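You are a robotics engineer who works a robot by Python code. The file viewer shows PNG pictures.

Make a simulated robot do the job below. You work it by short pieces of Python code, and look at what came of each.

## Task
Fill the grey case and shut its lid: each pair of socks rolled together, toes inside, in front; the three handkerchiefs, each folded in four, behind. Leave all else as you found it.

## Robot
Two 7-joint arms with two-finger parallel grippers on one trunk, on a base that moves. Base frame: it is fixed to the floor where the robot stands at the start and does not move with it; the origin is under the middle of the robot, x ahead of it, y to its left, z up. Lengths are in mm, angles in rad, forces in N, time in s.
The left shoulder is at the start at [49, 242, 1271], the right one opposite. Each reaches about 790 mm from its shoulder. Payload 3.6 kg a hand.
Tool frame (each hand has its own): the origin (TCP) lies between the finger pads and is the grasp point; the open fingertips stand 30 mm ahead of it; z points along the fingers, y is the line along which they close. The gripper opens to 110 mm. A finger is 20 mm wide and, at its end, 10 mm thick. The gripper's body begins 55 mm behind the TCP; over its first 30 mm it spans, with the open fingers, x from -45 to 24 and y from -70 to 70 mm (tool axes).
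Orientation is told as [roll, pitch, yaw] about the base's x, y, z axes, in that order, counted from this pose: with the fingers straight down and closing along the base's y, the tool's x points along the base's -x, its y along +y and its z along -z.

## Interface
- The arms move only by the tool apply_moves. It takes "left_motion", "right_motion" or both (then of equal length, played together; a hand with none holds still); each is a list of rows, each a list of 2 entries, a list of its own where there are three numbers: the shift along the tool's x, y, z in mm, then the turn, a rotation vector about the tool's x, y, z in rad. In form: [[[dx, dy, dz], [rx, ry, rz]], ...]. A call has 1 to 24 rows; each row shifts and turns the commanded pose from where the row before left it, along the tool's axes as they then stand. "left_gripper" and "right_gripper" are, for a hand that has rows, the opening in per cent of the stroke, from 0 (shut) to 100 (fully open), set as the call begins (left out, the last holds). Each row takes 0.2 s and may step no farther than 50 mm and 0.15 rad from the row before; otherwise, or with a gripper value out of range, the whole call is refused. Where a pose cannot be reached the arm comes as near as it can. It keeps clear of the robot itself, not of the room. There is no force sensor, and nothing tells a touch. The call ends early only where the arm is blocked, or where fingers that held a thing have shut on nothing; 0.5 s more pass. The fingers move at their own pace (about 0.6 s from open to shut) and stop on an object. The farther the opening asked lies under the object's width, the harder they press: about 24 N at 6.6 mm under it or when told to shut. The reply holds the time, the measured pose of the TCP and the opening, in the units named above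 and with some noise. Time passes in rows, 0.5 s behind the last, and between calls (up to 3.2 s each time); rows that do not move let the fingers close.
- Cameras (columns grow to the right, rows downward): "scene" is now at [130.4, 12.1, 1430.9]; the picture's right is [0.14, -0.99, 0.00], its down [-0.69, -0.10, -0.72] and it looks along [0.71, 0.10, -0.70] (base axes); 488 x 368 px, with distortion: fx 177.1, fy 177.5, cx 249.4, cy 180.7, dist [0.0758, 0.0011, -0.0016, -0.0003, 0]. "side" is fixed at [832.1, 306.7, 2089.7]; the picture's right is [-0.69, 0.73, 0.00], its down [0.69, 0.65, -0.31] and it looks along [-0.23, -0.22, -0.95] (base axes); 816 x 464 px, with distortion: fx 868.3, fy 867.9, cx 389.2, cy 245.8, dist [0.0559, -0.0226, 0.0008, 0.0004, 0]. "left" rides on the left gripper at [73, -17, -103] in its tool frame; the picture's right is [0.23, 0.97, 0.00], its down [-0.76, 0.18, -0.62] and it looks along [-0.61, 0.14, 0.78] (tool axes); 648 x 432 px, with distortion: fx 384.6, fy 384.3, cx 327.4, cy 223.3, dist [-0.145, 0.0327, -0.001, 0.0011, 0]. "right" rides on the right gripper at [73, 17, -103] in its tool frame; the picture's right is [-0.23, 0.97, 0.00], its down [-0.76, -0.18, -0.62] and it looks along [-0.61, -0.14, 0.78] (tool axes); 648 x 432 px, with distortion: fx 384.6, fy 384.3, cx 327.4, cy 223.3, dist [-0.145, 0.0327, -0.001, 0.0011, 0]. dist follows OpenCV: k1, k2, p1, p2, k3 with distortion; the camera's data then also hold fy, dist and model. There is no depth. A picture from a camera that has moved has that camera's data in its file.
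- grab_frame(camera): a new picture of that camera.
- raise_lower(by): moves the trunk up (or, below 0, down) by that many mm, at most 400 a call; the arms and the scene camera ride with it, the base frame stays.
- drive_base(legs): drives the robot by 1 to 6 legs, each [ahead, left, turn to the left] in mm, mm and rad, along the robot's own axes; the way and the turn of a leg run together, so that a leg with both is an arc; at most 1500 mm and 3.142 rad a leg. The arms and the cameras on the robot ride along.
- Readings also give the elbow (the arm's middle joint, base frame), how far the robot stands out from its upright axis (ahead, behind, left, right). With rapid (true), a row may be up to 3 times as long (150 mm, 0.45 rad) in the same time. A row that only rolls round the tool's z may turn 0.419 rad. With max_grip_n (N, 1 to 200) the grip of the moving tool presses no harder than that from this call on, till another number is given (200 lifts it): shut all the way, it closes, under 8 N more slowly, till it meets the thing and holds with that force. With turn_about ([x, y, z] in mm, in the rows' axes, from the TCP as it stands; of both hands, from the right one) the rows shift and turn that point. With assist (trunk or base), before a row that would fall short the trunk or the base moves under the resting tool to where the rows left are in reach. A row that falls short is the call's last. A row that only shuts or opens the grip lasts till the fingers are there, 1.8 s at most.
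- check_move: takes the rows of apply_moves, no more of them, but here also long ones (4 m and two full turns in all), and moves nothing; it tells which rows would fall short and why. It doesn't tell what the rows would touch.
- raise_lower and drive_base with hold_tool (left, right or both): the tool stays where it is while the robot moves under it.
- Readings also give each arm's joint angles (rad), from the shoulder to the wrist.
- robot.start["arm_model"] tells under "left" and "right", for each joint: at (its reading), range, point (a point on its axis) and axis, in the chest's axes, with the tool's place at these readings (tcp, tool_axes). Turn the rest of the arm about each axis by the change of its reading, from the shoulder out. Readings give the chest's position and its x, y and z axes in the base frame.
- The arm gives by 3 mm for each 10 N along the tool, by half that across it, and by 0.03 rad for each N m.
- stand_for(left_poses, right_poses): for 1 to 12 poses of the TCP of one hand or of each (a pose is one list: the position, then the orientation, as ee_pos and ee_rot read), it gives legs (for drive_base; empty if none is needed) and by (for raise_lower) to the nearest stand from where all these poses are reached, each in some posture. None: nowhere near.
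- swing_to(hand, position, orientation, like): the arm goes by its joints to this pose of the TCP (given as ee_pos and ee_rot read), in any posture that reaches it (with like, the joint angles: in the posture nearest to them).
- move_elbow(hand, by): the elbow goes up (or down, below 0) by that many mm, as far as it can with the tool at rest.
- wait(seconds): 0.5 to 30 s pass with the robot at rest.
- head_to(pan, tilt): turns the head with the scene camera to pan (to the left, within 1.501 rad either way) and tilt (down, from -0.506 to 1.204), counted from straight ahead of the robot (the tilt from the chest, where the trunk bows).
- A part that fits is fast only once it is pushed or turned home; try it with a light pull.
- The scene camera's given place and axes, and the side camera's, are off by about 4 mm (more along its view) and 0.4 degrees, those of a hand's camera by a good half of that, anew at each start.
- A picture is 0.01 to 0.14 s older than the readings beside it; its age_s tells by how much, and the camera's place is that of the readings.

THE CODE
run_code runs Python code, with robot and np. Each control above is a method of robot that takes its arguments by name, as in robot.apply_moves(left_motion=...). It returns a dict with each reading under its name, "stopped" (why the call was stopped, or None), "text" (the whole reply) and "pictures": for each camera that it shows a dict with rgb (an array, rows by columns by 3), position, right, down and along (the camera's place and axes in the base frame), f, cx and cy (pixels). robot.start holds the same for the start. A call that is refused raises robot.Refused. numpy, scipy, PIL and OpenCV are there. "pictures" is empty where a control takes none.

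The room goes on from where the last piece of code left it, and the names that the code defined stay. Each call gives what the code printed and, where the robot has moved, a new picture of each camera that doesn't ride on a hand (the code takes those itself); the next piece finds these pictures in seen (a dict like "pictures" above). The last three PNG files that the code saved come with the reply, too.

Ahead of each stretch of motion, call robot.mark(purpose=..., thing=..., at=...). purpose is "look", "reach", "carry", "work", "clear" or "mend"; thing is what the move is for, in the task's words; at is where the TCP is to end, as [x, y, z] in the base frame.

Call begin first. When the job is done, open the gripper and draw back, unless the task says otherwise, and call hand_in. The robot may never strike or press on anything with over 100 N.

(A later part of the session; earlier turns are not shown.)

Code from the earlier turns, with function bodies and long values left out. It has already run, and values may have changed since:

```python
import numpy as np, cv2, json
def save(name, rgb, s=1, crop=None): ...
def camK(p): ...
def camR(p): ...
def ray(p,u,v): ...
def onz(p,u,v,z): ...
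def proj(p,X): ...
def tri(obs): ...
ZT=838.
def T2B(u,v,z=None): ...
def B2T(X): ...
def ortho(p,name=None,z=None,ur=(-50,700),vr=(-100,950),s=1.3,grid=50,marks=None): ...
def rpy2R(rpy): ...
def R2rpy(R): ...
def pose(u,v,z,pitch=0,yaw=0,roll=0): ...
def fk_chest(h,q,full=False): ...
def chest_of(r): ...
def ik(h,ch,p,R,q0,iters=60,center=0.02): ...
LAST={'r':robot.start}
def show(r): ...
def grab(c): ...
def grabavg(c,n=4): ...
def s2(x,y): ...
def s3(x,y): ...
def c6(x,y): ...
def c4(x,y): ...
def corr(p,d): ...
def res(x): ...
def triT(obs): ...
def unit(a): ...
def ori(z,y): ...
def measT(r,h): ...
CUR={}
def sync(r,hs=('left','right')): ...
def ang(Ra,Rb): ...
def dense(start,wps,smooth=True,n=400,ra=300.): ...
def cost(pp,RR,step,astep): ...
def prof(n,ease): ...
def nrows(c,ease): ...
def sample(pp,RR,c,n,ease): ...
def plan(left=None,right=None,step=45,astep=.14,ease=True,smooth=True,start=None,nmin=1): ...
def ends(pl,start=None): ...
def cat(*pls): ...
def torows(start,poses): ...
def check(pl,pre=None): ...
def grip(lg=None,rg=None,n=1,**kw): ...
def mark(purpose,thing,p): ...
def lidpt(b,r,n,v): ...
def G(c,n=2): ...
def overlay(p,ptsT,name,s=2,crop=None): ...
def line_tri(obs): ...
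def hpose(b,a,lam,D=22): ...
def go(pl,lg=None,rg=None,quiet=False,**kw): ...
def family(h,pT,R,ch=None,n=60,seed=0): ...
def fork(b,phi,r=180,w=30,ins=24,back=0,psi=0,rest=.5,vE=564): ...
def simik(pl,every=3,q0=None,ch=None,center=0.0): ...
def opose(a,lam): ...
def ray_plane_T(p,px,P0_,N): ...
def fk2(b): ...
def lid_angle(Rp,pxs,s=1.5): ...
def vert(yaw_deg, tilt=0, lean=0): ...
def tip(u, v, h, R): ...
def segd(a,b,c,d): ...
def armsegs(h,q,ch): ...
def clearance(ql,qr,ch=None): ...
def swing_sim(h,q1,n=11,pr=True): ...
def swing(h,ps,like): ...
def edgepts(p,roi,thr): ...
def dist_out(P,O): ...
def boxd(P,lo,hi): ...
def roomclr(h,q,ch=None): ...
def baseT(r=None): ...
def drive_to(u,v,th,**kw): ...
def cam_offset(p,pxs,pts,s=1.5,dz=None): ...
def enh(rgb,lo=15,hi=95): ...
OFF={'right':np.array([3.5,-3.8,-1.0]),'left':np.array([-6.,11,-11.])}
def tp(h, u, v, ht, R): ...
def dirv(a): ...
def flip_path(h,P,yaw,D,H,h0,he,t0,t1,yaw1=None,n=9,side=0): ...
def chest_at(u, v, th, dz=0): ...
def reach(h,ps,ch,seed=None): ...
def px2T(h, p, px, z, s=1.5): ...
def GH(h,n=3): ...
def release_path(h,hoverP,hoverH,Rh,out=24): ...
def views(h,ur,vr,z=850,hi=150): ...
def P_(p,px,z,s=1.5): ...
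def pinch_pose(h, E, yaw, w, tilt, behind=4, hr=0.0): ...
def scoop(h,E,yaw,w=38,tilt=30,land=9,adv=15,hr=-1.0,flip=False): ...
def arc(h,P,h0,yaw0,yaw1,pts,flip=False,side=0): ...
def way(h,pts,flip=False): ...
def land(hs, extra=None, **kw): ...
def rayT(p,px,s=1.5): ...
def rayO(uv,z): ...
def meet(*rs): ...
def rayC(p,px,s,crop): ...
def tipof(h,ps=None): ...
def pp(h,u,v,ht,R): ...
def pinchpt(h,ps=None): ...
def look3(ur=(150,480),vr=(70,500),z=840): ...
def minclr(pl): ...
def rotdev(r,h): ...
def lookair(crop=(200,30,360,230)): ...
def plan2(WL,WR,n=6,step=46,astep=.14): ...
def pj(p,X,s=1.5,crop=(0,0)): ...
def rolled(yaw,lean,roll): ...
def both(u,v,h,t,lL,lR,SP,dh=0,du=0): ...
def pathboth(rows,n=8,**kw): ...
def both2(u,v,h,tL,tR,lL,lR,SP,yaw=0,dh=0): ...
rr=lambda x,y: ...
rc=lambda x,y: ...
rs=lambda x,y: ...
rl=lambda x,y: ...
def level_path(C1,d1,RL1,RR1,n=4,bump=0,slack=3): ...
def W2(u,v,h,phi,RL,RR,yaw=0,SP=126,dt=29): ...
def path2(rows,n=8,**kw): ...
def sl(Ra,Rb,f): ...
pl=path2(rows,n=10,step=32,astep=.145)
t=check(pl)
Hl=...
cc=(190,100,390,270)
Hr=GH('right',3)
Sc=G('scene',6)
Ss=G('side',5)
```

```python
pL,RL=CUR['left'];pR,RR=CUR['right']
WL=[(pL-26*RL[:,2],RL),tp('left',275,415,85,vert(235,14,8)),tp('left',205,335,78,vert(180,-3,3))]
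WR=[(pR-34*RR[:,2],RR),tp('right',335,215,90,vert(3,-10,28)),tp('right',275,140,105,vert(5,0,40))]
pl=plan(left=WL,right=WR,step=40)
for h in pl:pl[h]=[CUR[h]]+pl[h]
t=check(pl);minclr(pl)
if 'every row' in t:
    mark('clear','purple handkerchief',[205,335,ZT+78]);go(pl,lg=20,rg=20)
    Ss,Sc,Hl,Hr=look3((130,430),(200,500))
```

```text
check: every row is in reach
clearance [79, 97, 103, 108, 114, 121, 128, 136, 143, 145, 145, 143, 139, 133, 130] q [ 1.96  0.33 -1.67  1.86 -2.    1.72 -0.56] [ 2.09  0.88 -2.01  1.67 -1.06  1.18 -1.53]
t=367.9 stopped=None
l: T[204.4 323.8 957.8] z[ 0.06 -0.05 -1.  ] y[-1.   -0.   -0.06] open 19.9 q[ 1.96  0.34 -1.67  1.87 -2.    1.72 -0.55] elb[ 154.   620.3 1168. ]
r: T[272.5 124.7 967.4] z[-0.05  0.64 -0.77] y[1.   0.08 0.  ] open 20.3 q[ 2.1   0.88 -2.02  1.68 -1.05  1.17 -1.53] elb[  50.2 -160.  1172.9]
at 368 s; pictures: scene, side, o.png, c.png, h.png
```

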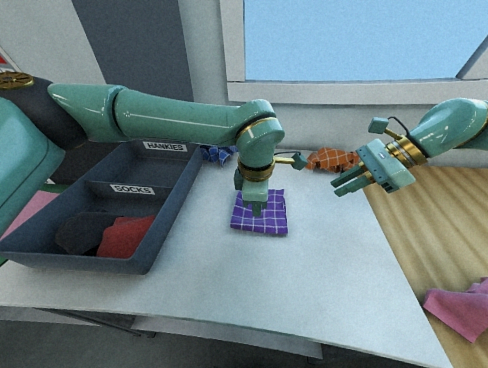

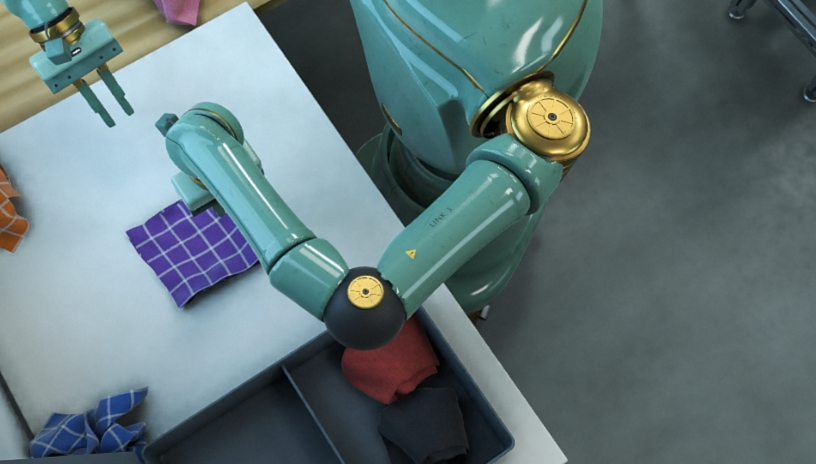

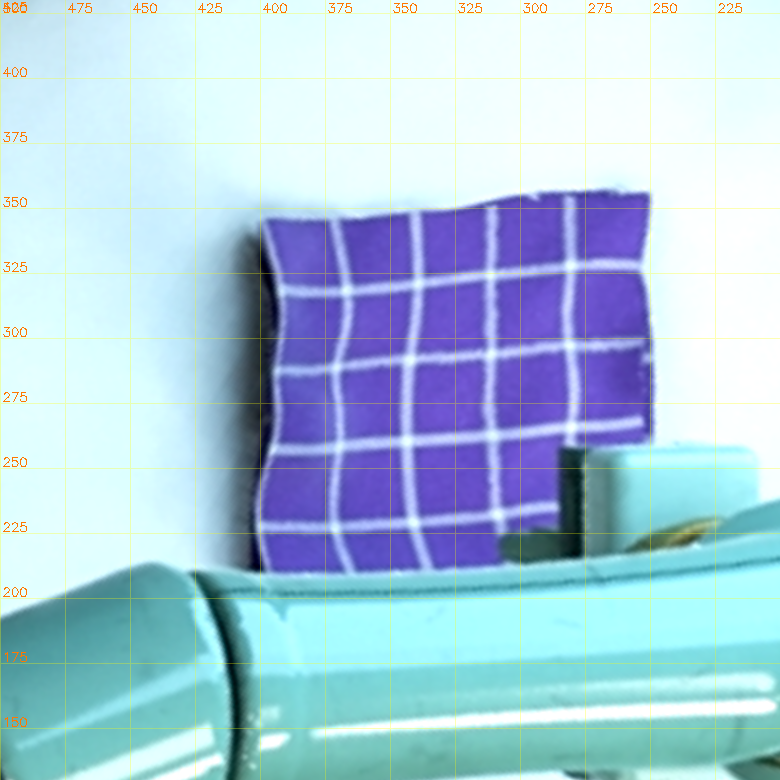

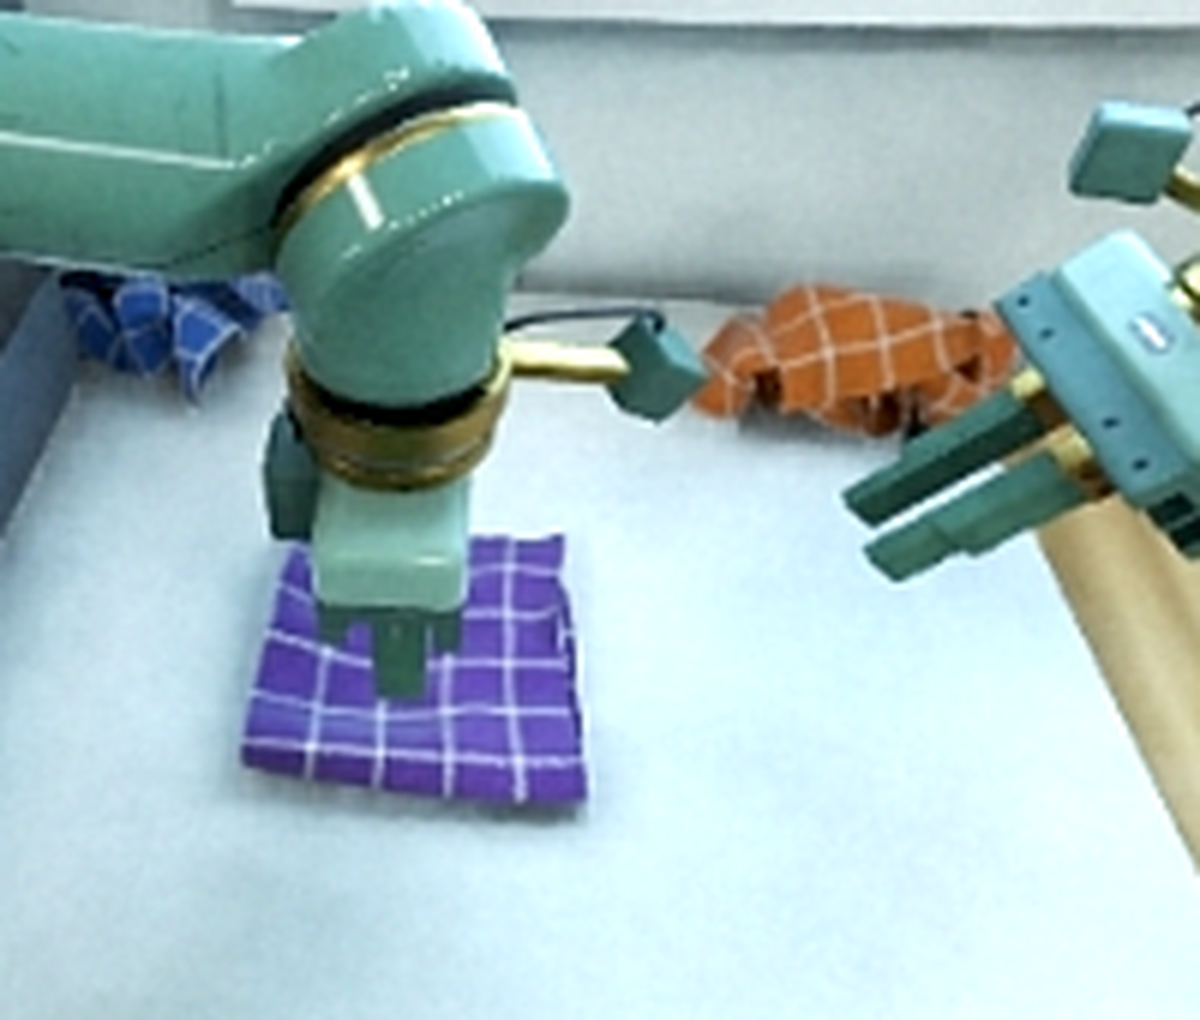

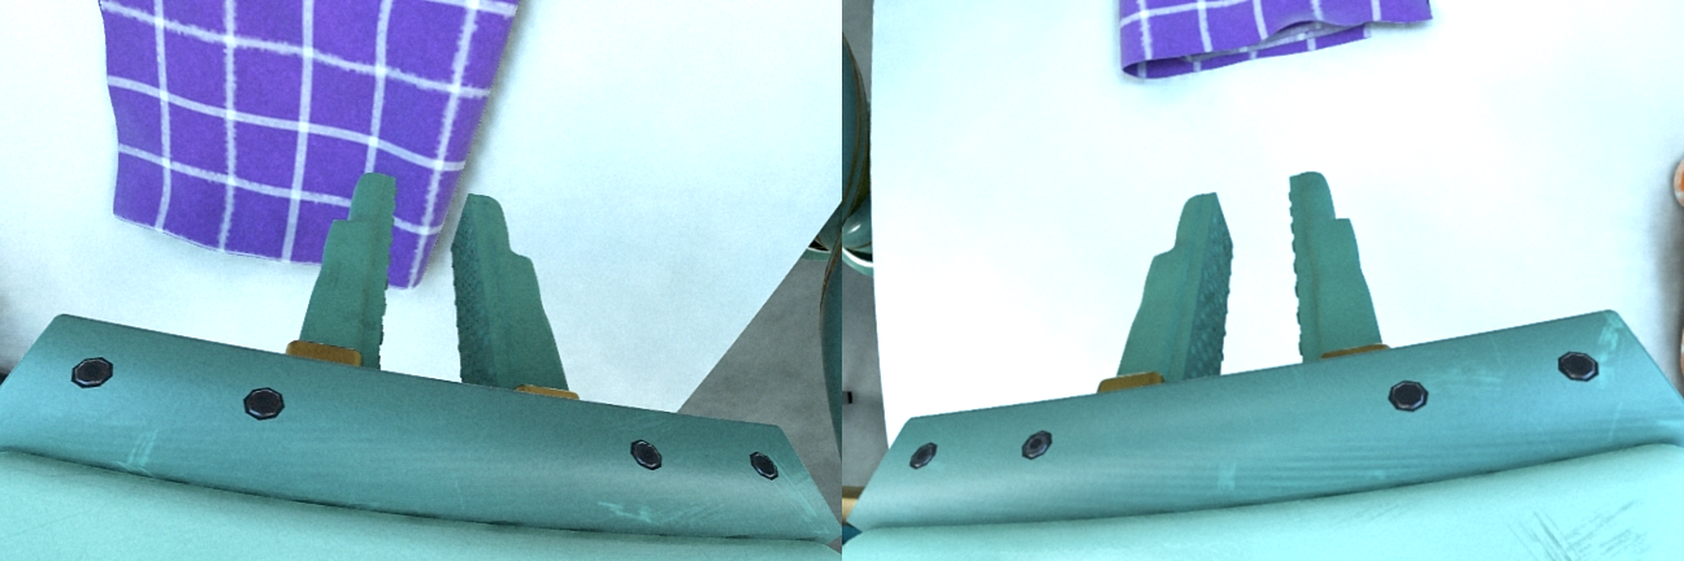

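```python
Hr=GH('right',5);save('r.png',enh(Hr['rgb'],10,200),5,(200,0,480,90))
for px in[(1122-842,68),(1370-842,37),(1432-842,18),(1146-842,80)]:print(P_(Hr,px,840,1.3).round())
Hl=GH('left',3);save('l.png',enh(Hl['rgb'],10,200),3,(60,0,420,240))
for px in[(518,5),(490,92),(465,165),(440,232),(418,285)]:print(px,P_(Hl,px,850,1.3).round(1))
```

```text
[185. 252. 840.]
[322. 246. 840.]
[355. 253. 840.]
[199. 243. 840.]
(518, 5) [187.5 275.9 850. ]
(490, 92) [188.4 309.  850. ]
(465, 165) [189.9 340.8 850. ]
(440, 232) [192.4 374.6 850. ]
(418, 285) [195.8 405.8 850. ]
at 368 s; pictures: r.png, l.png
```

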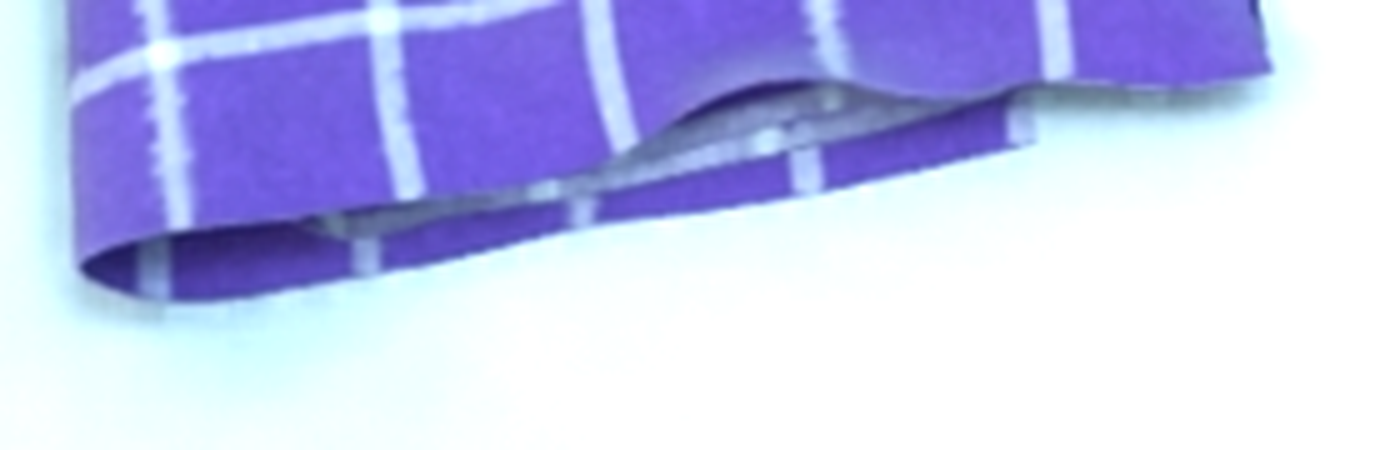

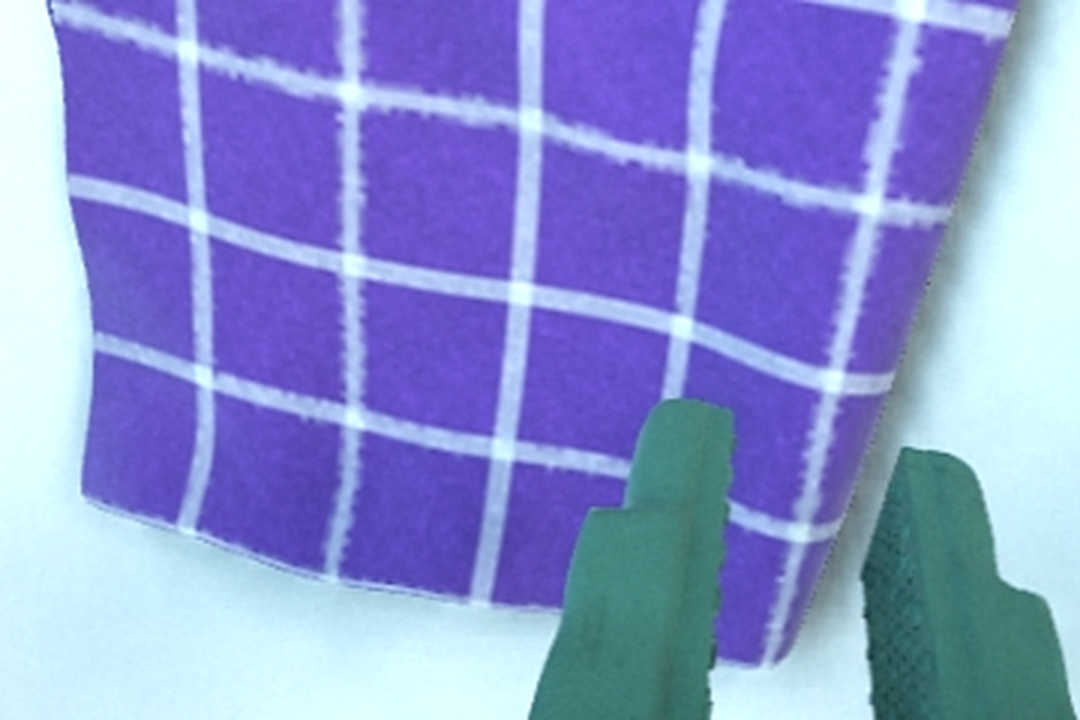

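```python
def boxpts(lo,hi,s=8):
    g=[np.linspace(a,b,max(2,int((b-a)/s)+1)) for a,b in zip(lo,hi)];return np.stack(np.meshgrid(*g),-1).reshape(-1,3)
def handpts(h,ps,w=30):
    sy=17 if h=='right' else -17
    B=[boxpts((-10,-w/2-10,-5),(10,-w/2,30)),boxpts((-10,w/2,-5),(10,w/2+10,30)),boxpts((-12,-w/2-17,-55),(12,-w/2,-5)),boxpts((-12,w/2,-55),(12,w/2+17,-5)),boxpts((-45,-70,-90),(24,70,-55)),boxpts((-50,-45,-190),(45,45,-90),12),boxpts((55,sy-20,-128),(100,sy+20,-88))]
    X=np.vstack(B);return ps[0]+OFF[h]+X@ps[1].T
from scipy.spatial import cKDTree
def hclr(a,b,wl=30,wr=30):
    A=handpts('left',a,wl);Bp=handpts('right',b,wr);d,i=cKDTree(Bp).query(A);k=d.argmin();return round(d[k],1),(A[k]-[0,0,ZT]).round()
RRp=vert(0,2,28)
Rland=tp('right',196,263,4,RRp);Rup=tp('right',204,263,42,vert(0,10,36))
for ln in(8,15):
  for tl in (40,45):
    RLg=vert(180,-tl,ln)
    a=tp('left',183,332,62,RLg);b=tp('left',224,332,24,RLg)
    print(ln,tl,hclr(a,Rland,44),hclr(a,Rup,44,4),hclr(b,Rup,44,4),'low',(handpts('left',b,44)[:,2].min()-ZT).round(1))
    r=LAST['r'];print(reach('left',a,chest_of(r),np.array(r['left_joint angles'])))
```

```text
8 40 (np.float64(31.0), array([174., 320., 169.])) (np.float64(35.2), array([121., 249., 181.])) (np.float64(18.7), array([138., 249., 122.])) low 2.4
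l [165. 323. 934.] err 0.0 0.00 q[ 2.21  0.17 -2.05  2.37 -2.7   1.58  0.31] elb[ 143.  573. 1235.]
8 45 (np.float64(34.5), array([171., 320., 173.])) (np.float64(37.3), array([117., 249., 181.])) (np.float64(17.0), array([129., 249., 114.])) low 0.4
l [163. 323. 933.] err 0.0 0.00 q[ 2.28  0.07 -2.14  2.4  -2.78  1.6   0.45] elb[ 135.  544. 1253.]
15 40 (np.float64(40.4), array([174., 331., 169.])) (np.float64(50.8), array([124., 283., 189.])) (np.float64(30.0), array([157., 268., 161.])) low 1.4
l [165. 327. 934.] err 0.0 0.00 q[ 2.15  0.29 -2.05  2.43 -2.82  1.52  0.29] elb[ 145.  610. 1215.]
15 45 (np.float64(43.5), array([170., 331., 174.])) (np.float64(55.8), array([110., 266., 187.])) (np.float64(34.8), array([123., 266., 121.])) low -0.5
l [164. 327. 932.] err 6.4 0.04 q[ 2.37  0.09 -2.26  2.46 -2.84  1.4   0.65] elb[ 123.  550. 1275.]
at 368 s; pictures: none, as the robot has not moved
```

```python
RLg=vert(180,-38,12);RRp=vert(0,2,26)
pl=plan(left=[tp('left',188,334,66,RLg)],right=[tp('right',215,225,62,vert(1,1,31)),tp('right',197,262,24,RRp)],step=32)
pl['left']+=[pl['left'][-1]]*2;pl['right']+=[tp('right',196.5,263,8,RRp),tp('right',196.5,263,2.5,RRp)]
print([hclr(a,b,46,26)[0] for a,b in zip(pl['left'],pl['right'])])
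t=check(pl);minclr(pl)
if 'every row' in t:
    mark('reach','purple handkerchief',[196,263,ZT+3]);go(pl,lg=46,rg=27)
    print(rotdev(LAST['r'],'right'))
    Hr=GH('right',1);Hl=GH('left',1);save('h.png',np.hstack([enh(Hl['rgb'],10,200),enh(Hr['rgb'],10,200)]),1.3)
```

```text
[np.float64(98.4), np.float64(78.3), np.float64(59.7), np.float64(45.6), np.float64(43.5), np.float64(37.0), np.float64(28.5), np.float64(31.6), np.float64(33.9)]
check: every row is in reach
clearance [117, 94, 73, 52, 32, 17, 11, 16, 18] q [ 2.01  0.35 -1.89  2.39 -2.81  1.69  0.05] [ 2.16  0.46 -2.29  2.03 -1.53  0.58 -0.4 ]
t=370.1 stopped=None
l: T[171.4 326.9 938.9] z[ 0.6  -0.21 -0.77] y[-0.79 -0.   -0.61] open 45.8 q[ 2.01  0.35 -1.88  2.38 -2.8   1.69  0.04] elb[ 151.8  624.8 1175. ]
r: T[191.1 253.5 869.4] z[ 0.03  0.44 -0.9 ] y[ 1.   -0.    0.04] open 27.4 q[ 2.16  0.47 -2.28  2.04 -1.54  0.57 -0.39] elb[ 115.8  -58.4 1205. ]
[-0.1   0.37  0.08]
at 370 s; pictures: scene, side, h.png
```

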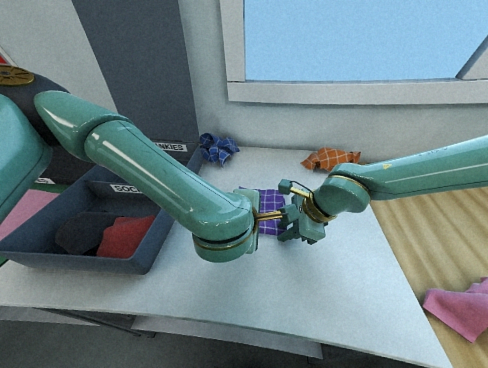

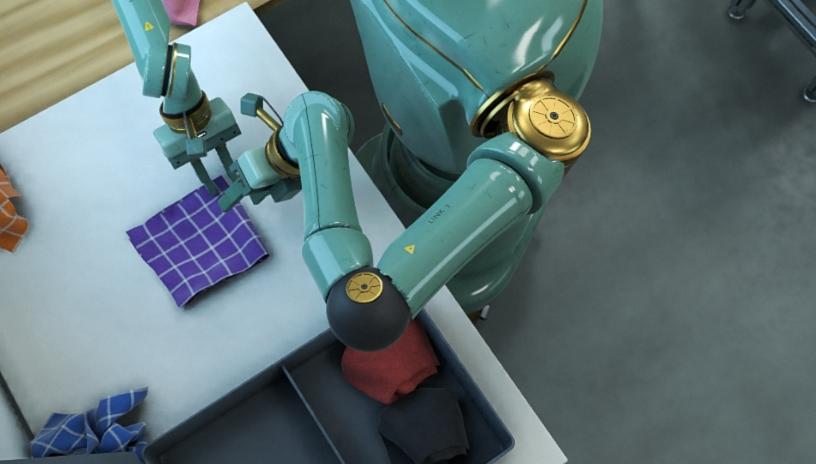

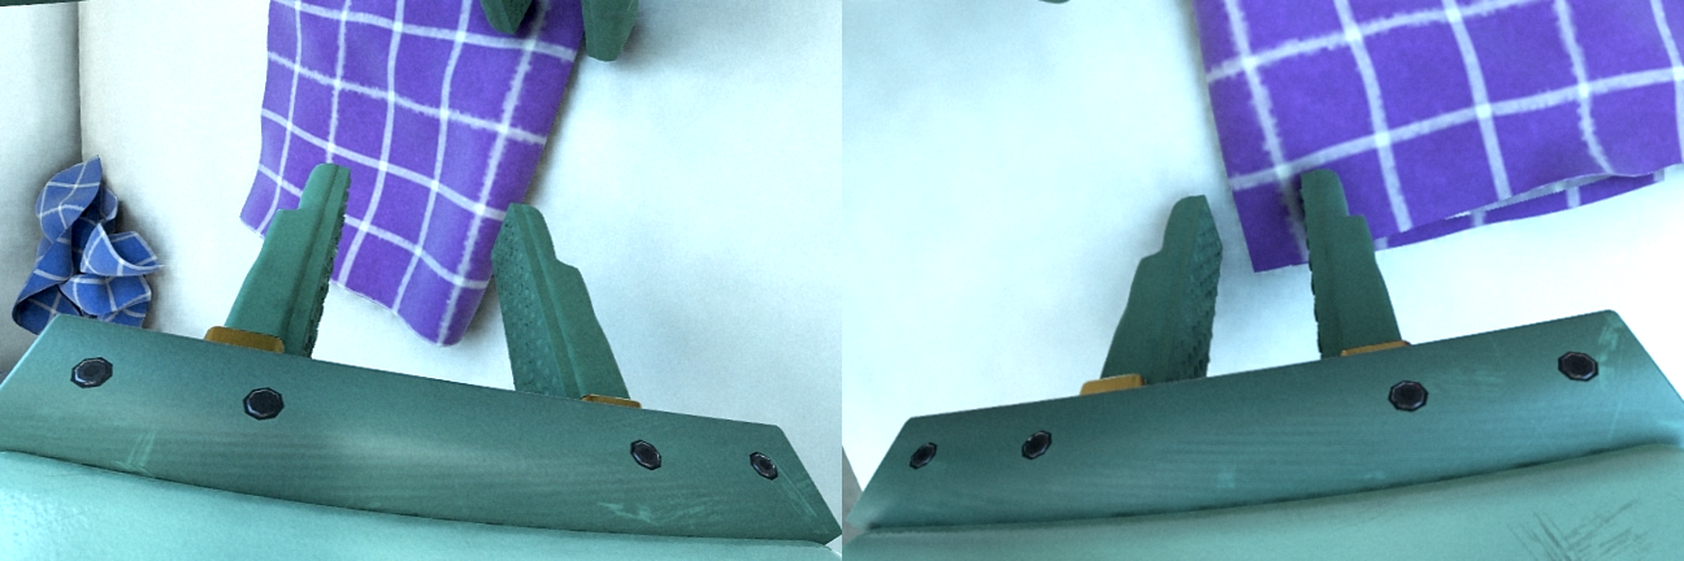

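```python
pl=plan(right=[tp('right',206,263,44,vert(0,10,35))],step=20)
pl['right']=[CUR['right']]+pl['right']
t=check(pl);minclr(pl);print([hclr(CUR['left'],b,46,4)[0] for b in pl['right']])
if 'every row' in t:
    mark('work','purple handkerchief',[206,263,ZT+44]);go(pl,rg=0)
    Hr=GH('right',2);Hl=GH('left',2);save('h.png',np.hstack([enh(Hl['rgb'],10,200),enh(Hr['rgb'],10,200)]),1.3)
    Ss=G('side',3);Se=dict(Ss);Se['rgb']=enh(Ss['rgb'],10,190);ortho(Se,'o.png',z=840,ur=(130,430),vr=(200,500),s=2.6,grid=25)
```

```text
check: every row is in reach
clearance [17, 16, 16] q [ 2.01  0.35 -1.88  2.38 -2.8   1.69  0.04] [ 2.22  0.59 -2.28  2.13 -1.66  0.43 -0.31]
[np.float64(33.9), np.float64(38.9), np.float64(40.8)]
t=371.5 stopped=None
l: T[171.8 327.1 938.9] z[ 0.6  -0.21 -0.77] y[-0.79 -0.   -0.61] open 45.8 q[ 2.    0.35 -1.88  2.38 -2.8   1.69  0.04] elb[ 151.4  625.7 1174.9]
r: T[196.8 249.7 908.1] z[ 0.14  0.57 -0.81] y[ 0.98 -0.    0.18] open 0.0 q[ 2.16  0.63 -2.21  2.14 -1.73  0.51 -0.31] elb[  92.7 -102.  1198.9]
at 372 s; pictures: scene, side, h.png, o.png
```

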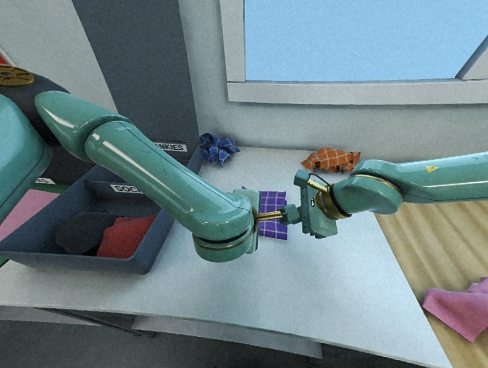

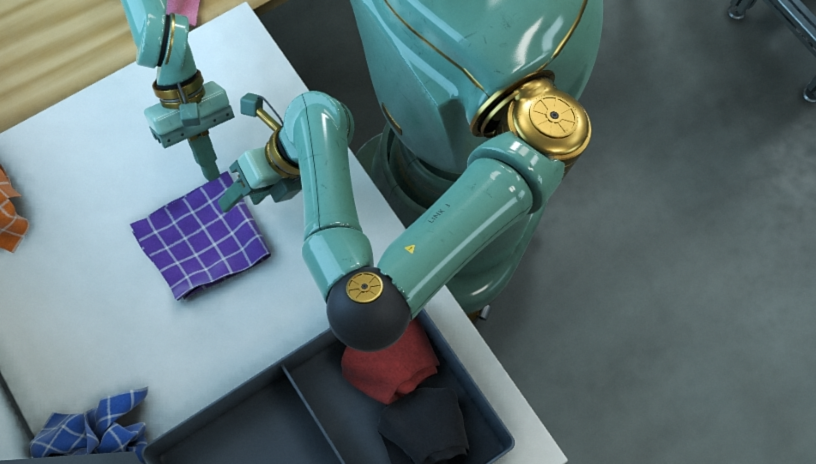

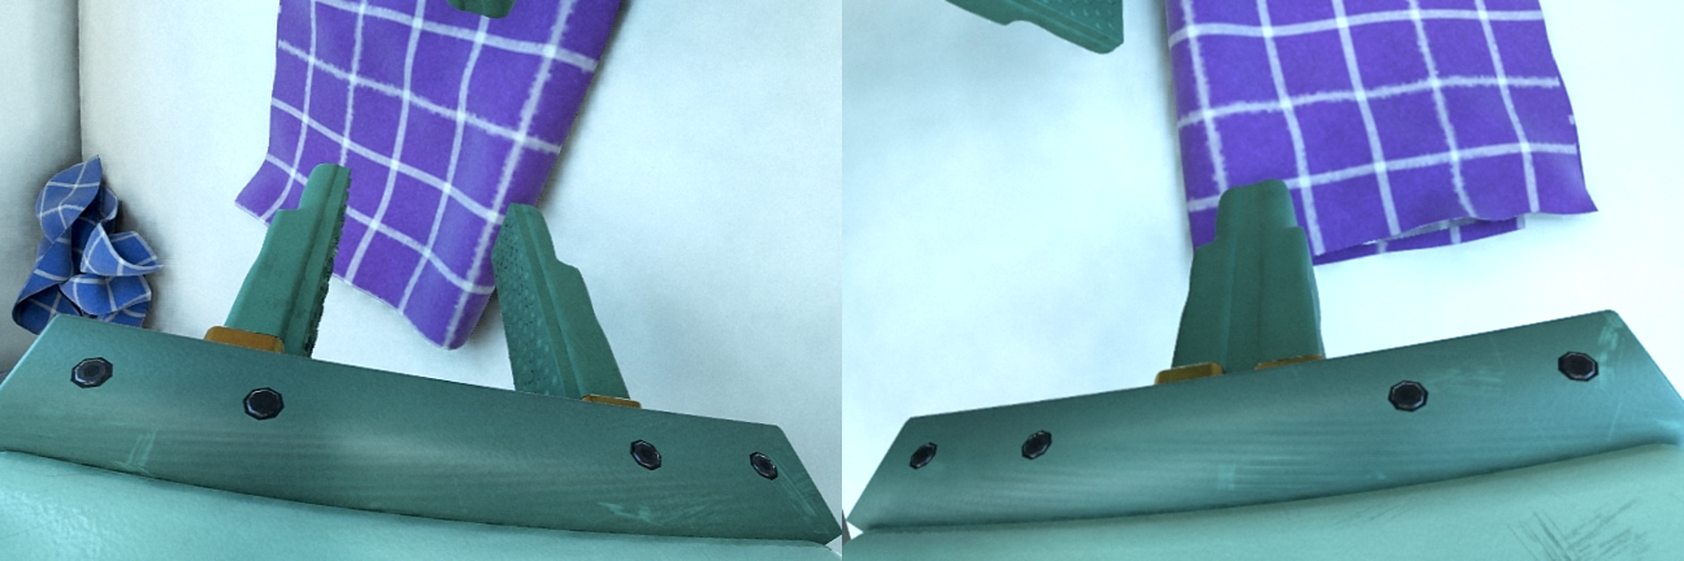

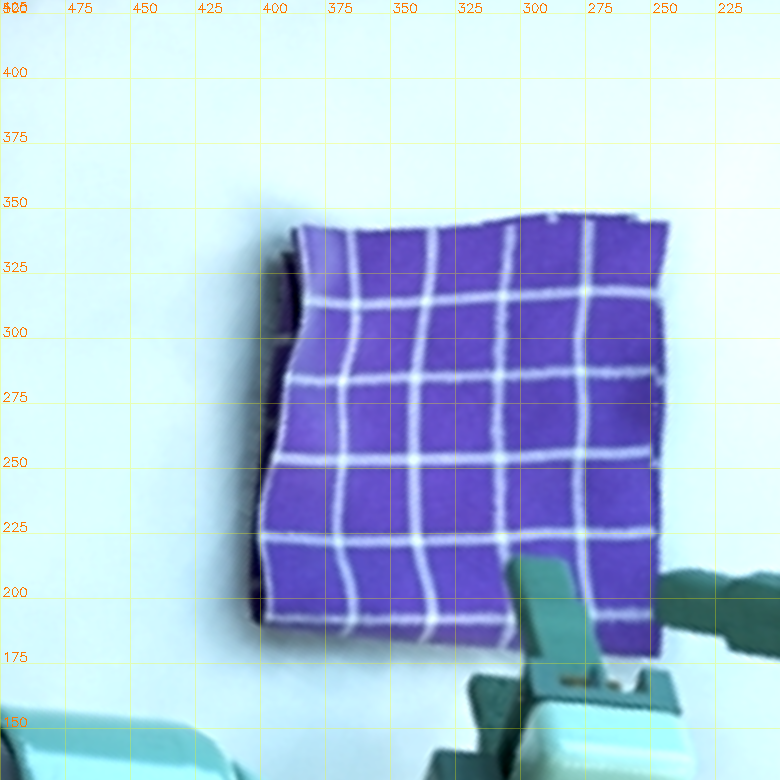

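```python
RRp=vert(0,3,2)
pl=plan(left=[tp('left',192,420,80,RLg)],right=[tp('right',190,263,26,RRp)],step=32,astep=.12)
pl['right']=[CUR['right']]+pl['right']+[tp('right',189.5,264,6,RRp),tp('right',189.5,264,-2.5,RRp)]
pl['left']+=[pl['left'][-1]]*3
print([hclr(a,b,46,30)[0] for a,b in zip(pl['left'],pl['right'])])
t=check(pl);minclr(pl)
if 'every row' in t and min(hclr(a,b,46,30)[0] for a,b in zip(pl['left'],pl['right']))>20:
    mark('mend','purple handkerchief',[189.5,264,ZT]);go(pl,lg=46,rg=30)
    print(rotdev(LAST['r'],'right'))
    Hr=GH('right',1);Hl=GH('left',1);save('h.png',np.hstack([enh(Hl['rgb'],10,200),enh(Hr['rgb'],10,200)]),1.3)
```

```text
[np.float64(41.2), np.float64(41.1), np.float64(40.6), np.float64(40.3), np.float64(40.4), np.float64(42.8), np.float64(44.4), np.float64(45.0), np.float64(45.1)]
check: left hand would fall short: row 5, 6 (row 5: joint 4 at its end (1 is at the shoulder); short by 16.0 mm and 0.0 rad; the last pose is in reach with the trunk moved by 50.0 mm; with assist the robot looks for a place from which the rows are in reach)
clearance [26, 36, 43, 49, 56, 54, 47, 47, 47] q [ 2.07  0.71 -1.94  2.49 -2.78  1.56 -0.08] [ 2.24  0.14 -2.27  1.94 -1.61  0.96 -0.28]
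at 372 s; pictures: scene, side
```

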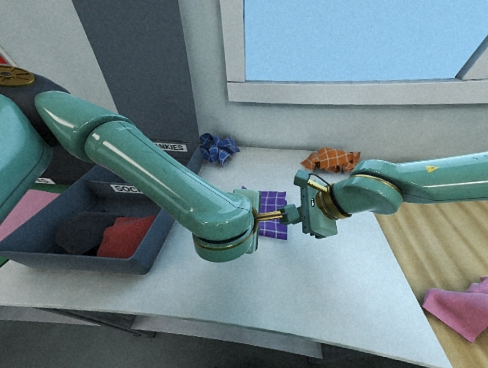

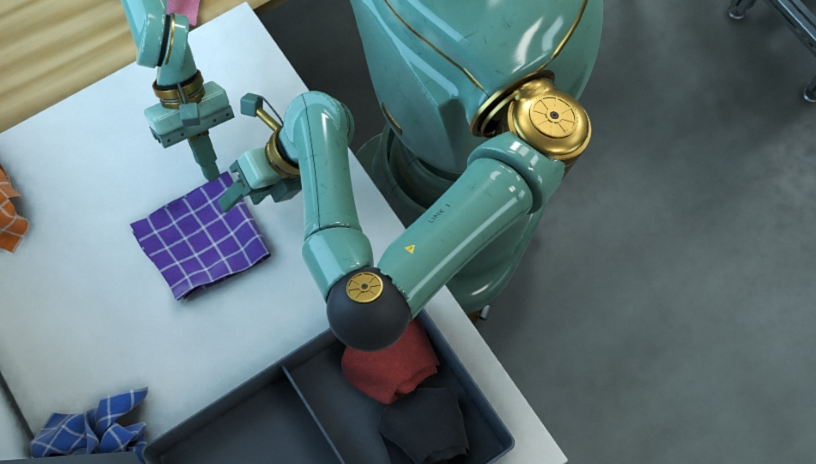

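```python
pl=plan(left=[tp('left',205,412,85,vert(180,-24,12))],right=[tp('right',190,263,26,RRp)],step=32,astep=.12)
pl['right']=[CUR['right']]+pl['right']+[tp('right',189.5,264,6,RRp),tp('right',189.5,264,-2.5,RRp)]
pl['left']+=[pl['left'][-1]]*3
cl=[hclr(a,b,46,30)[0] for a,b in zip(pl['left'],pl['right'])];print(cl)
t=check(pl);minclr(pl)
if 'every row' in t and min(cl)>20:
    mark('mend','purple handkerchief',[189.5,264,ZT]);go(pl,lg=46,rg=30)
    print(rotdev(LAST['r'],'right'))
    Hr=GH('right',1);Hl=GH('left',1);save('h.png',np.hstack([enh(Hl['rgb'],10,200),enh(Hr['rgb'],10,200)]),1.3)
```

```text
[np.float64(35.6), np.float64(26.4), np.float64(17.6), np.float64(9.5), np.float64(15.2), np.float64(24.0), np.float64(28.0), np.float64(37.1), np.float64(37.2)]
check: every row is in reach
clearance [24, 32, 38, 44, 49, 43, 36, 35, 36] q [ 2.03  0.72 -1.78  2.35 -2.34  1.47 -0.31] [ 2.24  0.14 -2.27  1.94 -1.61  0.96 -0.28]
at 372 s; pictures: scene, side
```

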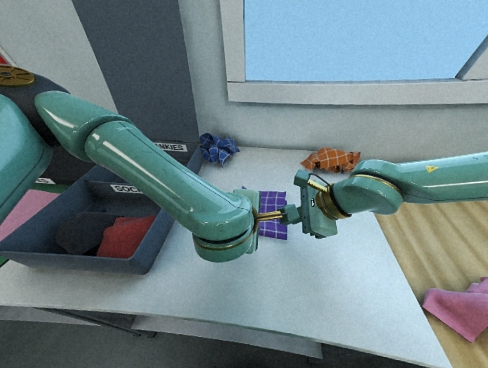

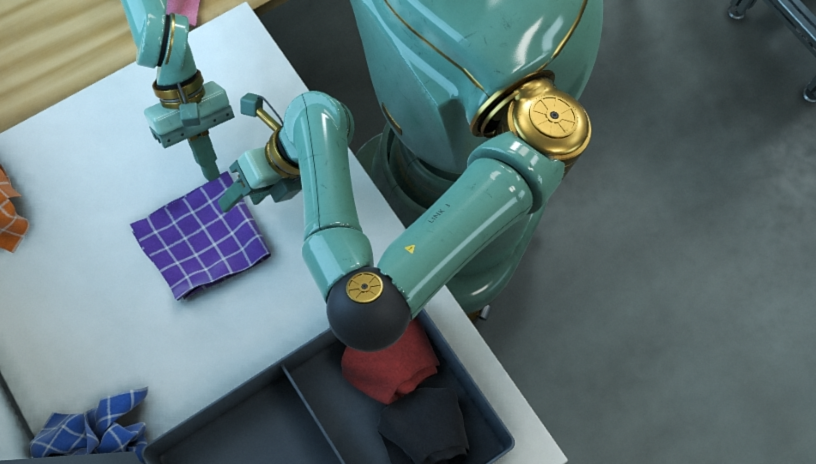

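```python
a=plan(left=[tp('left',203,420,85,vert(180,-25,16))],step=40,astep=.14)['left']
b=plan(right=[tp('right',190,263,26,RRp)],step=32,astep=.13)['right']
b=[CUR['right']]*2+b+[tp('right',189.5,264,6,RRp),tp('right',189.5,264,-2.5,RRp)]
pl={'left':a+[a[-1]]*(len(b)-len(a)),'right':b}
cl=[float(hclr(a,b,46,30)[0]) for a,b in zip(pl['left'],pl['right'])];print(cl)
t=check(pl);minclr(pl)
if 'every row' in t and min(cl)>20:
    mark('mend','purple handkerchief',[189.5,264,ZT]);go(pl,lg=46,rg=30)
    print(rotdev(LAST['r'],'right'))
    Hr=GH('right',1);Hl=GH('left',1);save('h.png',np.hstack([enh(Hl['rgb'],10,200),enh(Hr['rgb'],10,200)]),1.3)
```

```text
[34.3, 43.0, 61.9, 63.8, 48.9, 34.8, 33.3, 36.5, 53.4, 54.8]
check: every row is in reach
clearance [32, 59, 83, 89, 80, 70, 57, 50, 49, 50] q [ 2.01  0.81 -1.78  2.39 -2.35  1.38 -0.32] [ 2.24  0.14 -2.27  1.94 -1.61  0.96 -0.28]
t=374.1 stopped=None
l: T[192.2 415.1 960.6] z[ 0.4  -0.28 -0.87] y[-0.91 -0.   -0.42] open 45.8 q[ 2.    0.81 -1.76  2.39 -2.34  1.39 -0.33] elb[  88.2  753.3 1162.1]
r: T[183.9 267.4 868.2] z[ 0.06  0.04 -1.  ] y[ 1.   -0.    0.06] open 30.1 q[ 2.25  0.14 -2.27  1.95 -1.61  0.96 -0.26] elb[ 129.8   39.7 1239.8]
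[-0.38  0.11  0.18]
at 374 s; pictures: scene, side, h.png
```

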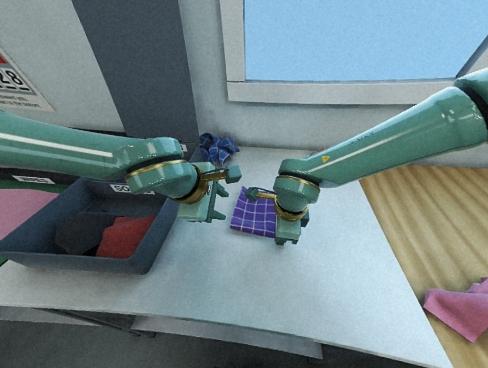

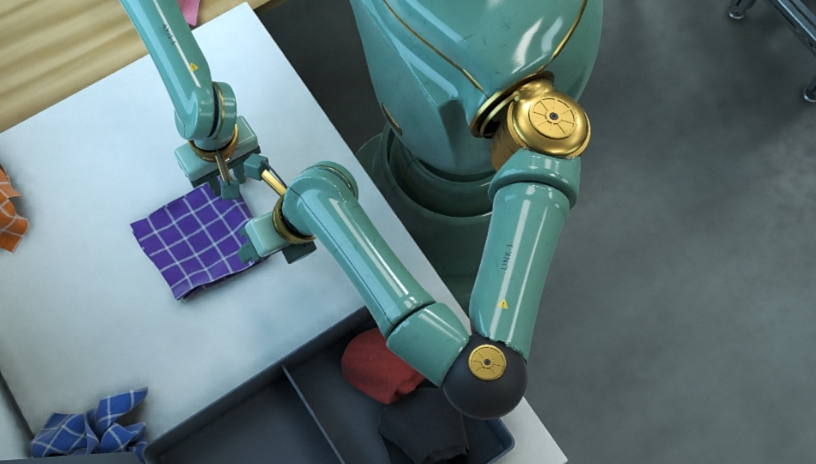

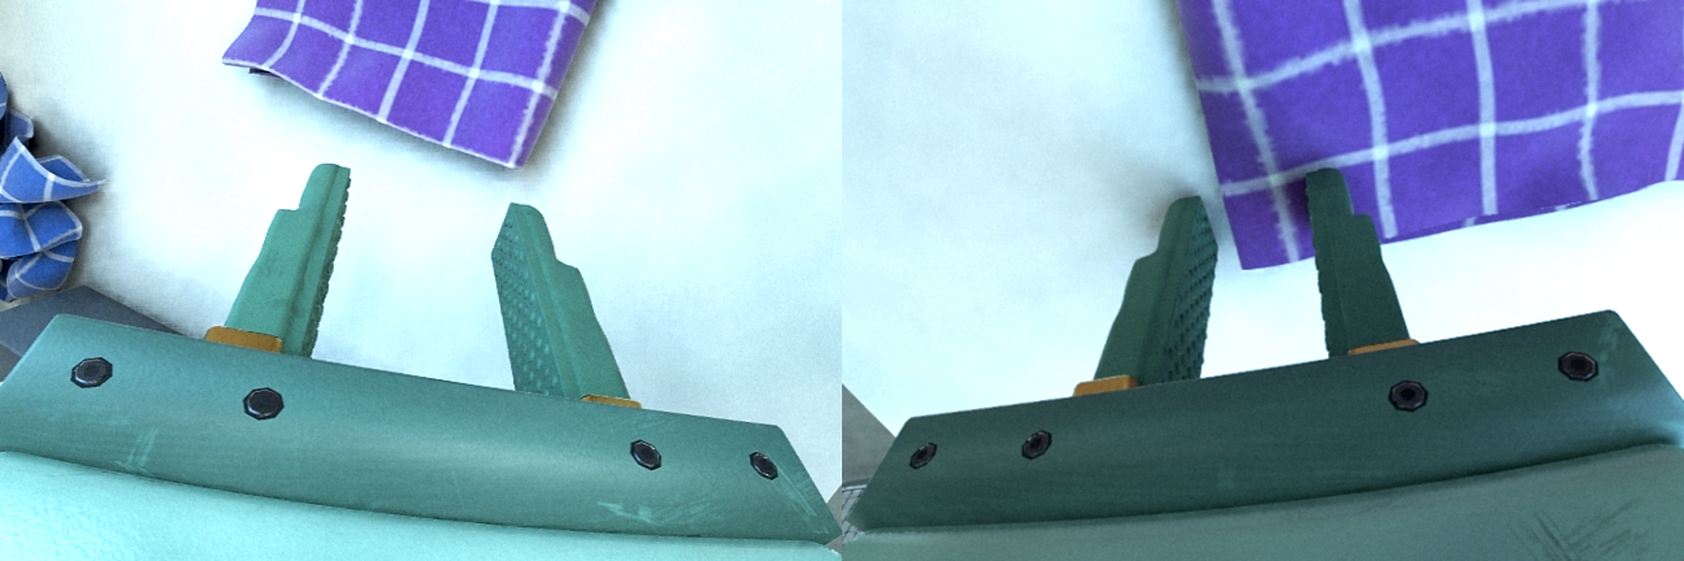

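```python
go({'right':[tp('right',189.5,264,-4.5,RRp)]});print(rotdev(LAST['r'],'right'))
grip(rg=0)
Hr=GH('right',1);Hl=GH('left',1);save('h.png',np.hstack([enh(Hl['rgb'],10,200),enh(Hr['rgb'],10,200)]),1.3)
```

```text
t=374.4 stopped=None
l: T[191.9 415.  960.8] z[ 0.4  -0.28 -0.87] y[-0.91 -0.   -0.42] open 45.8 q[ 2.    0.81 -1.76  2.39 -2.34  1.39 -0.33] elb[  88.2  753.3 1162.1]
r: T[183.8 267.5 868. ] z[ 0.06  0.04 -1.  ] y[ 1.   -0.    0.06] open 30.1 q[ 2.25  0.14 -2.27  1.95 -1.61  0.96 -0.26] elb[ 129.8   39.7 1239.8]
  dev right [-0.7  0.7  3.6] 0.009
[-0.5   0.11  0.18]
t=375.0 stopped=None
l: T[191.7 415.  960.7] z[ 0.4  -0.28 -0.87] y[-0.91 -0.   -0.42] open 45.8 q[ 2.    0.81 -1.76  2.39 -2.34  1.39 -0.33] elb[  88.2  753.3 1162.1]
r: T[183.2 268.4 868.4] z[ 0.06  0.03 -1.  ] y[ 1.   -0.    0.06] open 9.4 q[ 2.25  0.14 -2.27  1.94 -1.6   0.96 -0.27] elb[ 129.7   40.7 1239.8]
  dev right [-1.2  1.6  4. ] 0.004
at 375 s; pictures: scene, side, h.png
```

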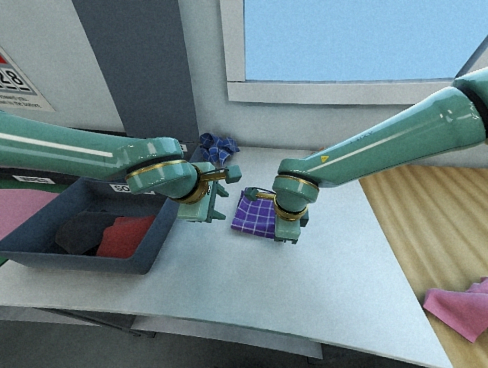

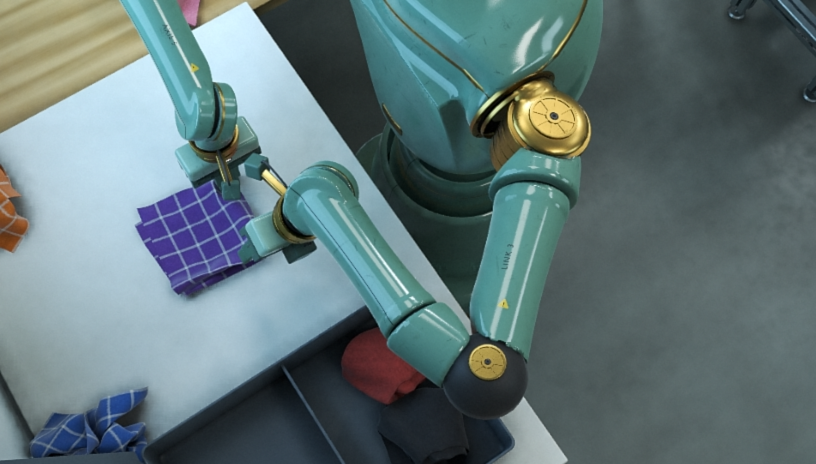

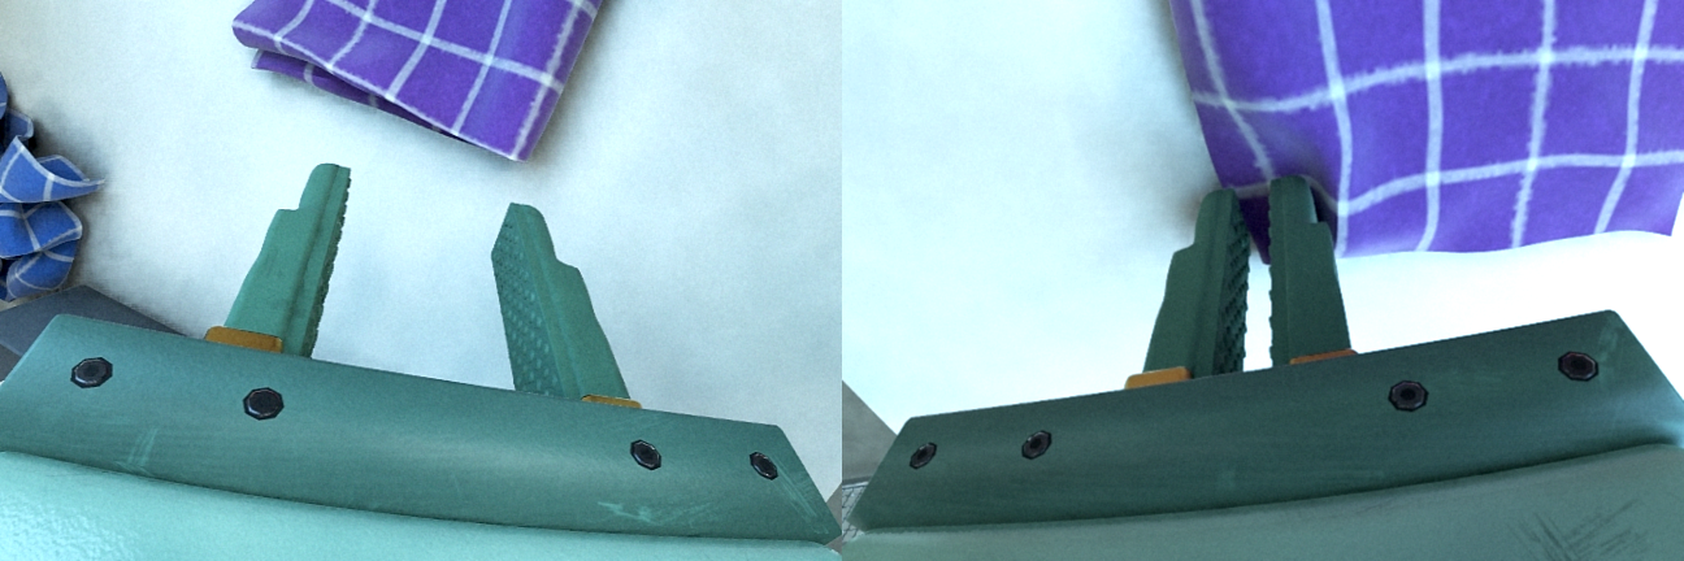

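```python
Hr=GH('right',5);save('r.png',enh(Hr['rgb'],3,120),6,(240,80,440,240))
Ss=G('side',3);Se=dict(Ss);Se['rgb']=enh(Ss['rgb'],10,190);ortho(Se,'o.png',z=840,ur=(130,430),vr=(200,500),s=2.6,grid=25)
r=robot.wait(seconds=.5);LAST['r']=r;show(r)
```

```text
t=375.5 stopped=None
l: T[191.7 415.  960.8] z[ 0.4  -0.28 -0.87] y[-0.91 -0.   -0.42] open 45.8 q[ 2.    0.81 -1.76  2.39 -2.34  1.39 -0.33] elb[  88.2  753.3 1162.1]
r: T[183.2 268.5 868.4] z[ 0.06  0.03 -1.  ] y[ 1.   -0.    0.06] open 9.4 q[ 2.25  0.14 -2.27  1.94 -1.6   0.96 -0.27] elb[ 129.7   40.7 1239.8]
at 376 s; pictures: scene, side, r.png, o.png
```

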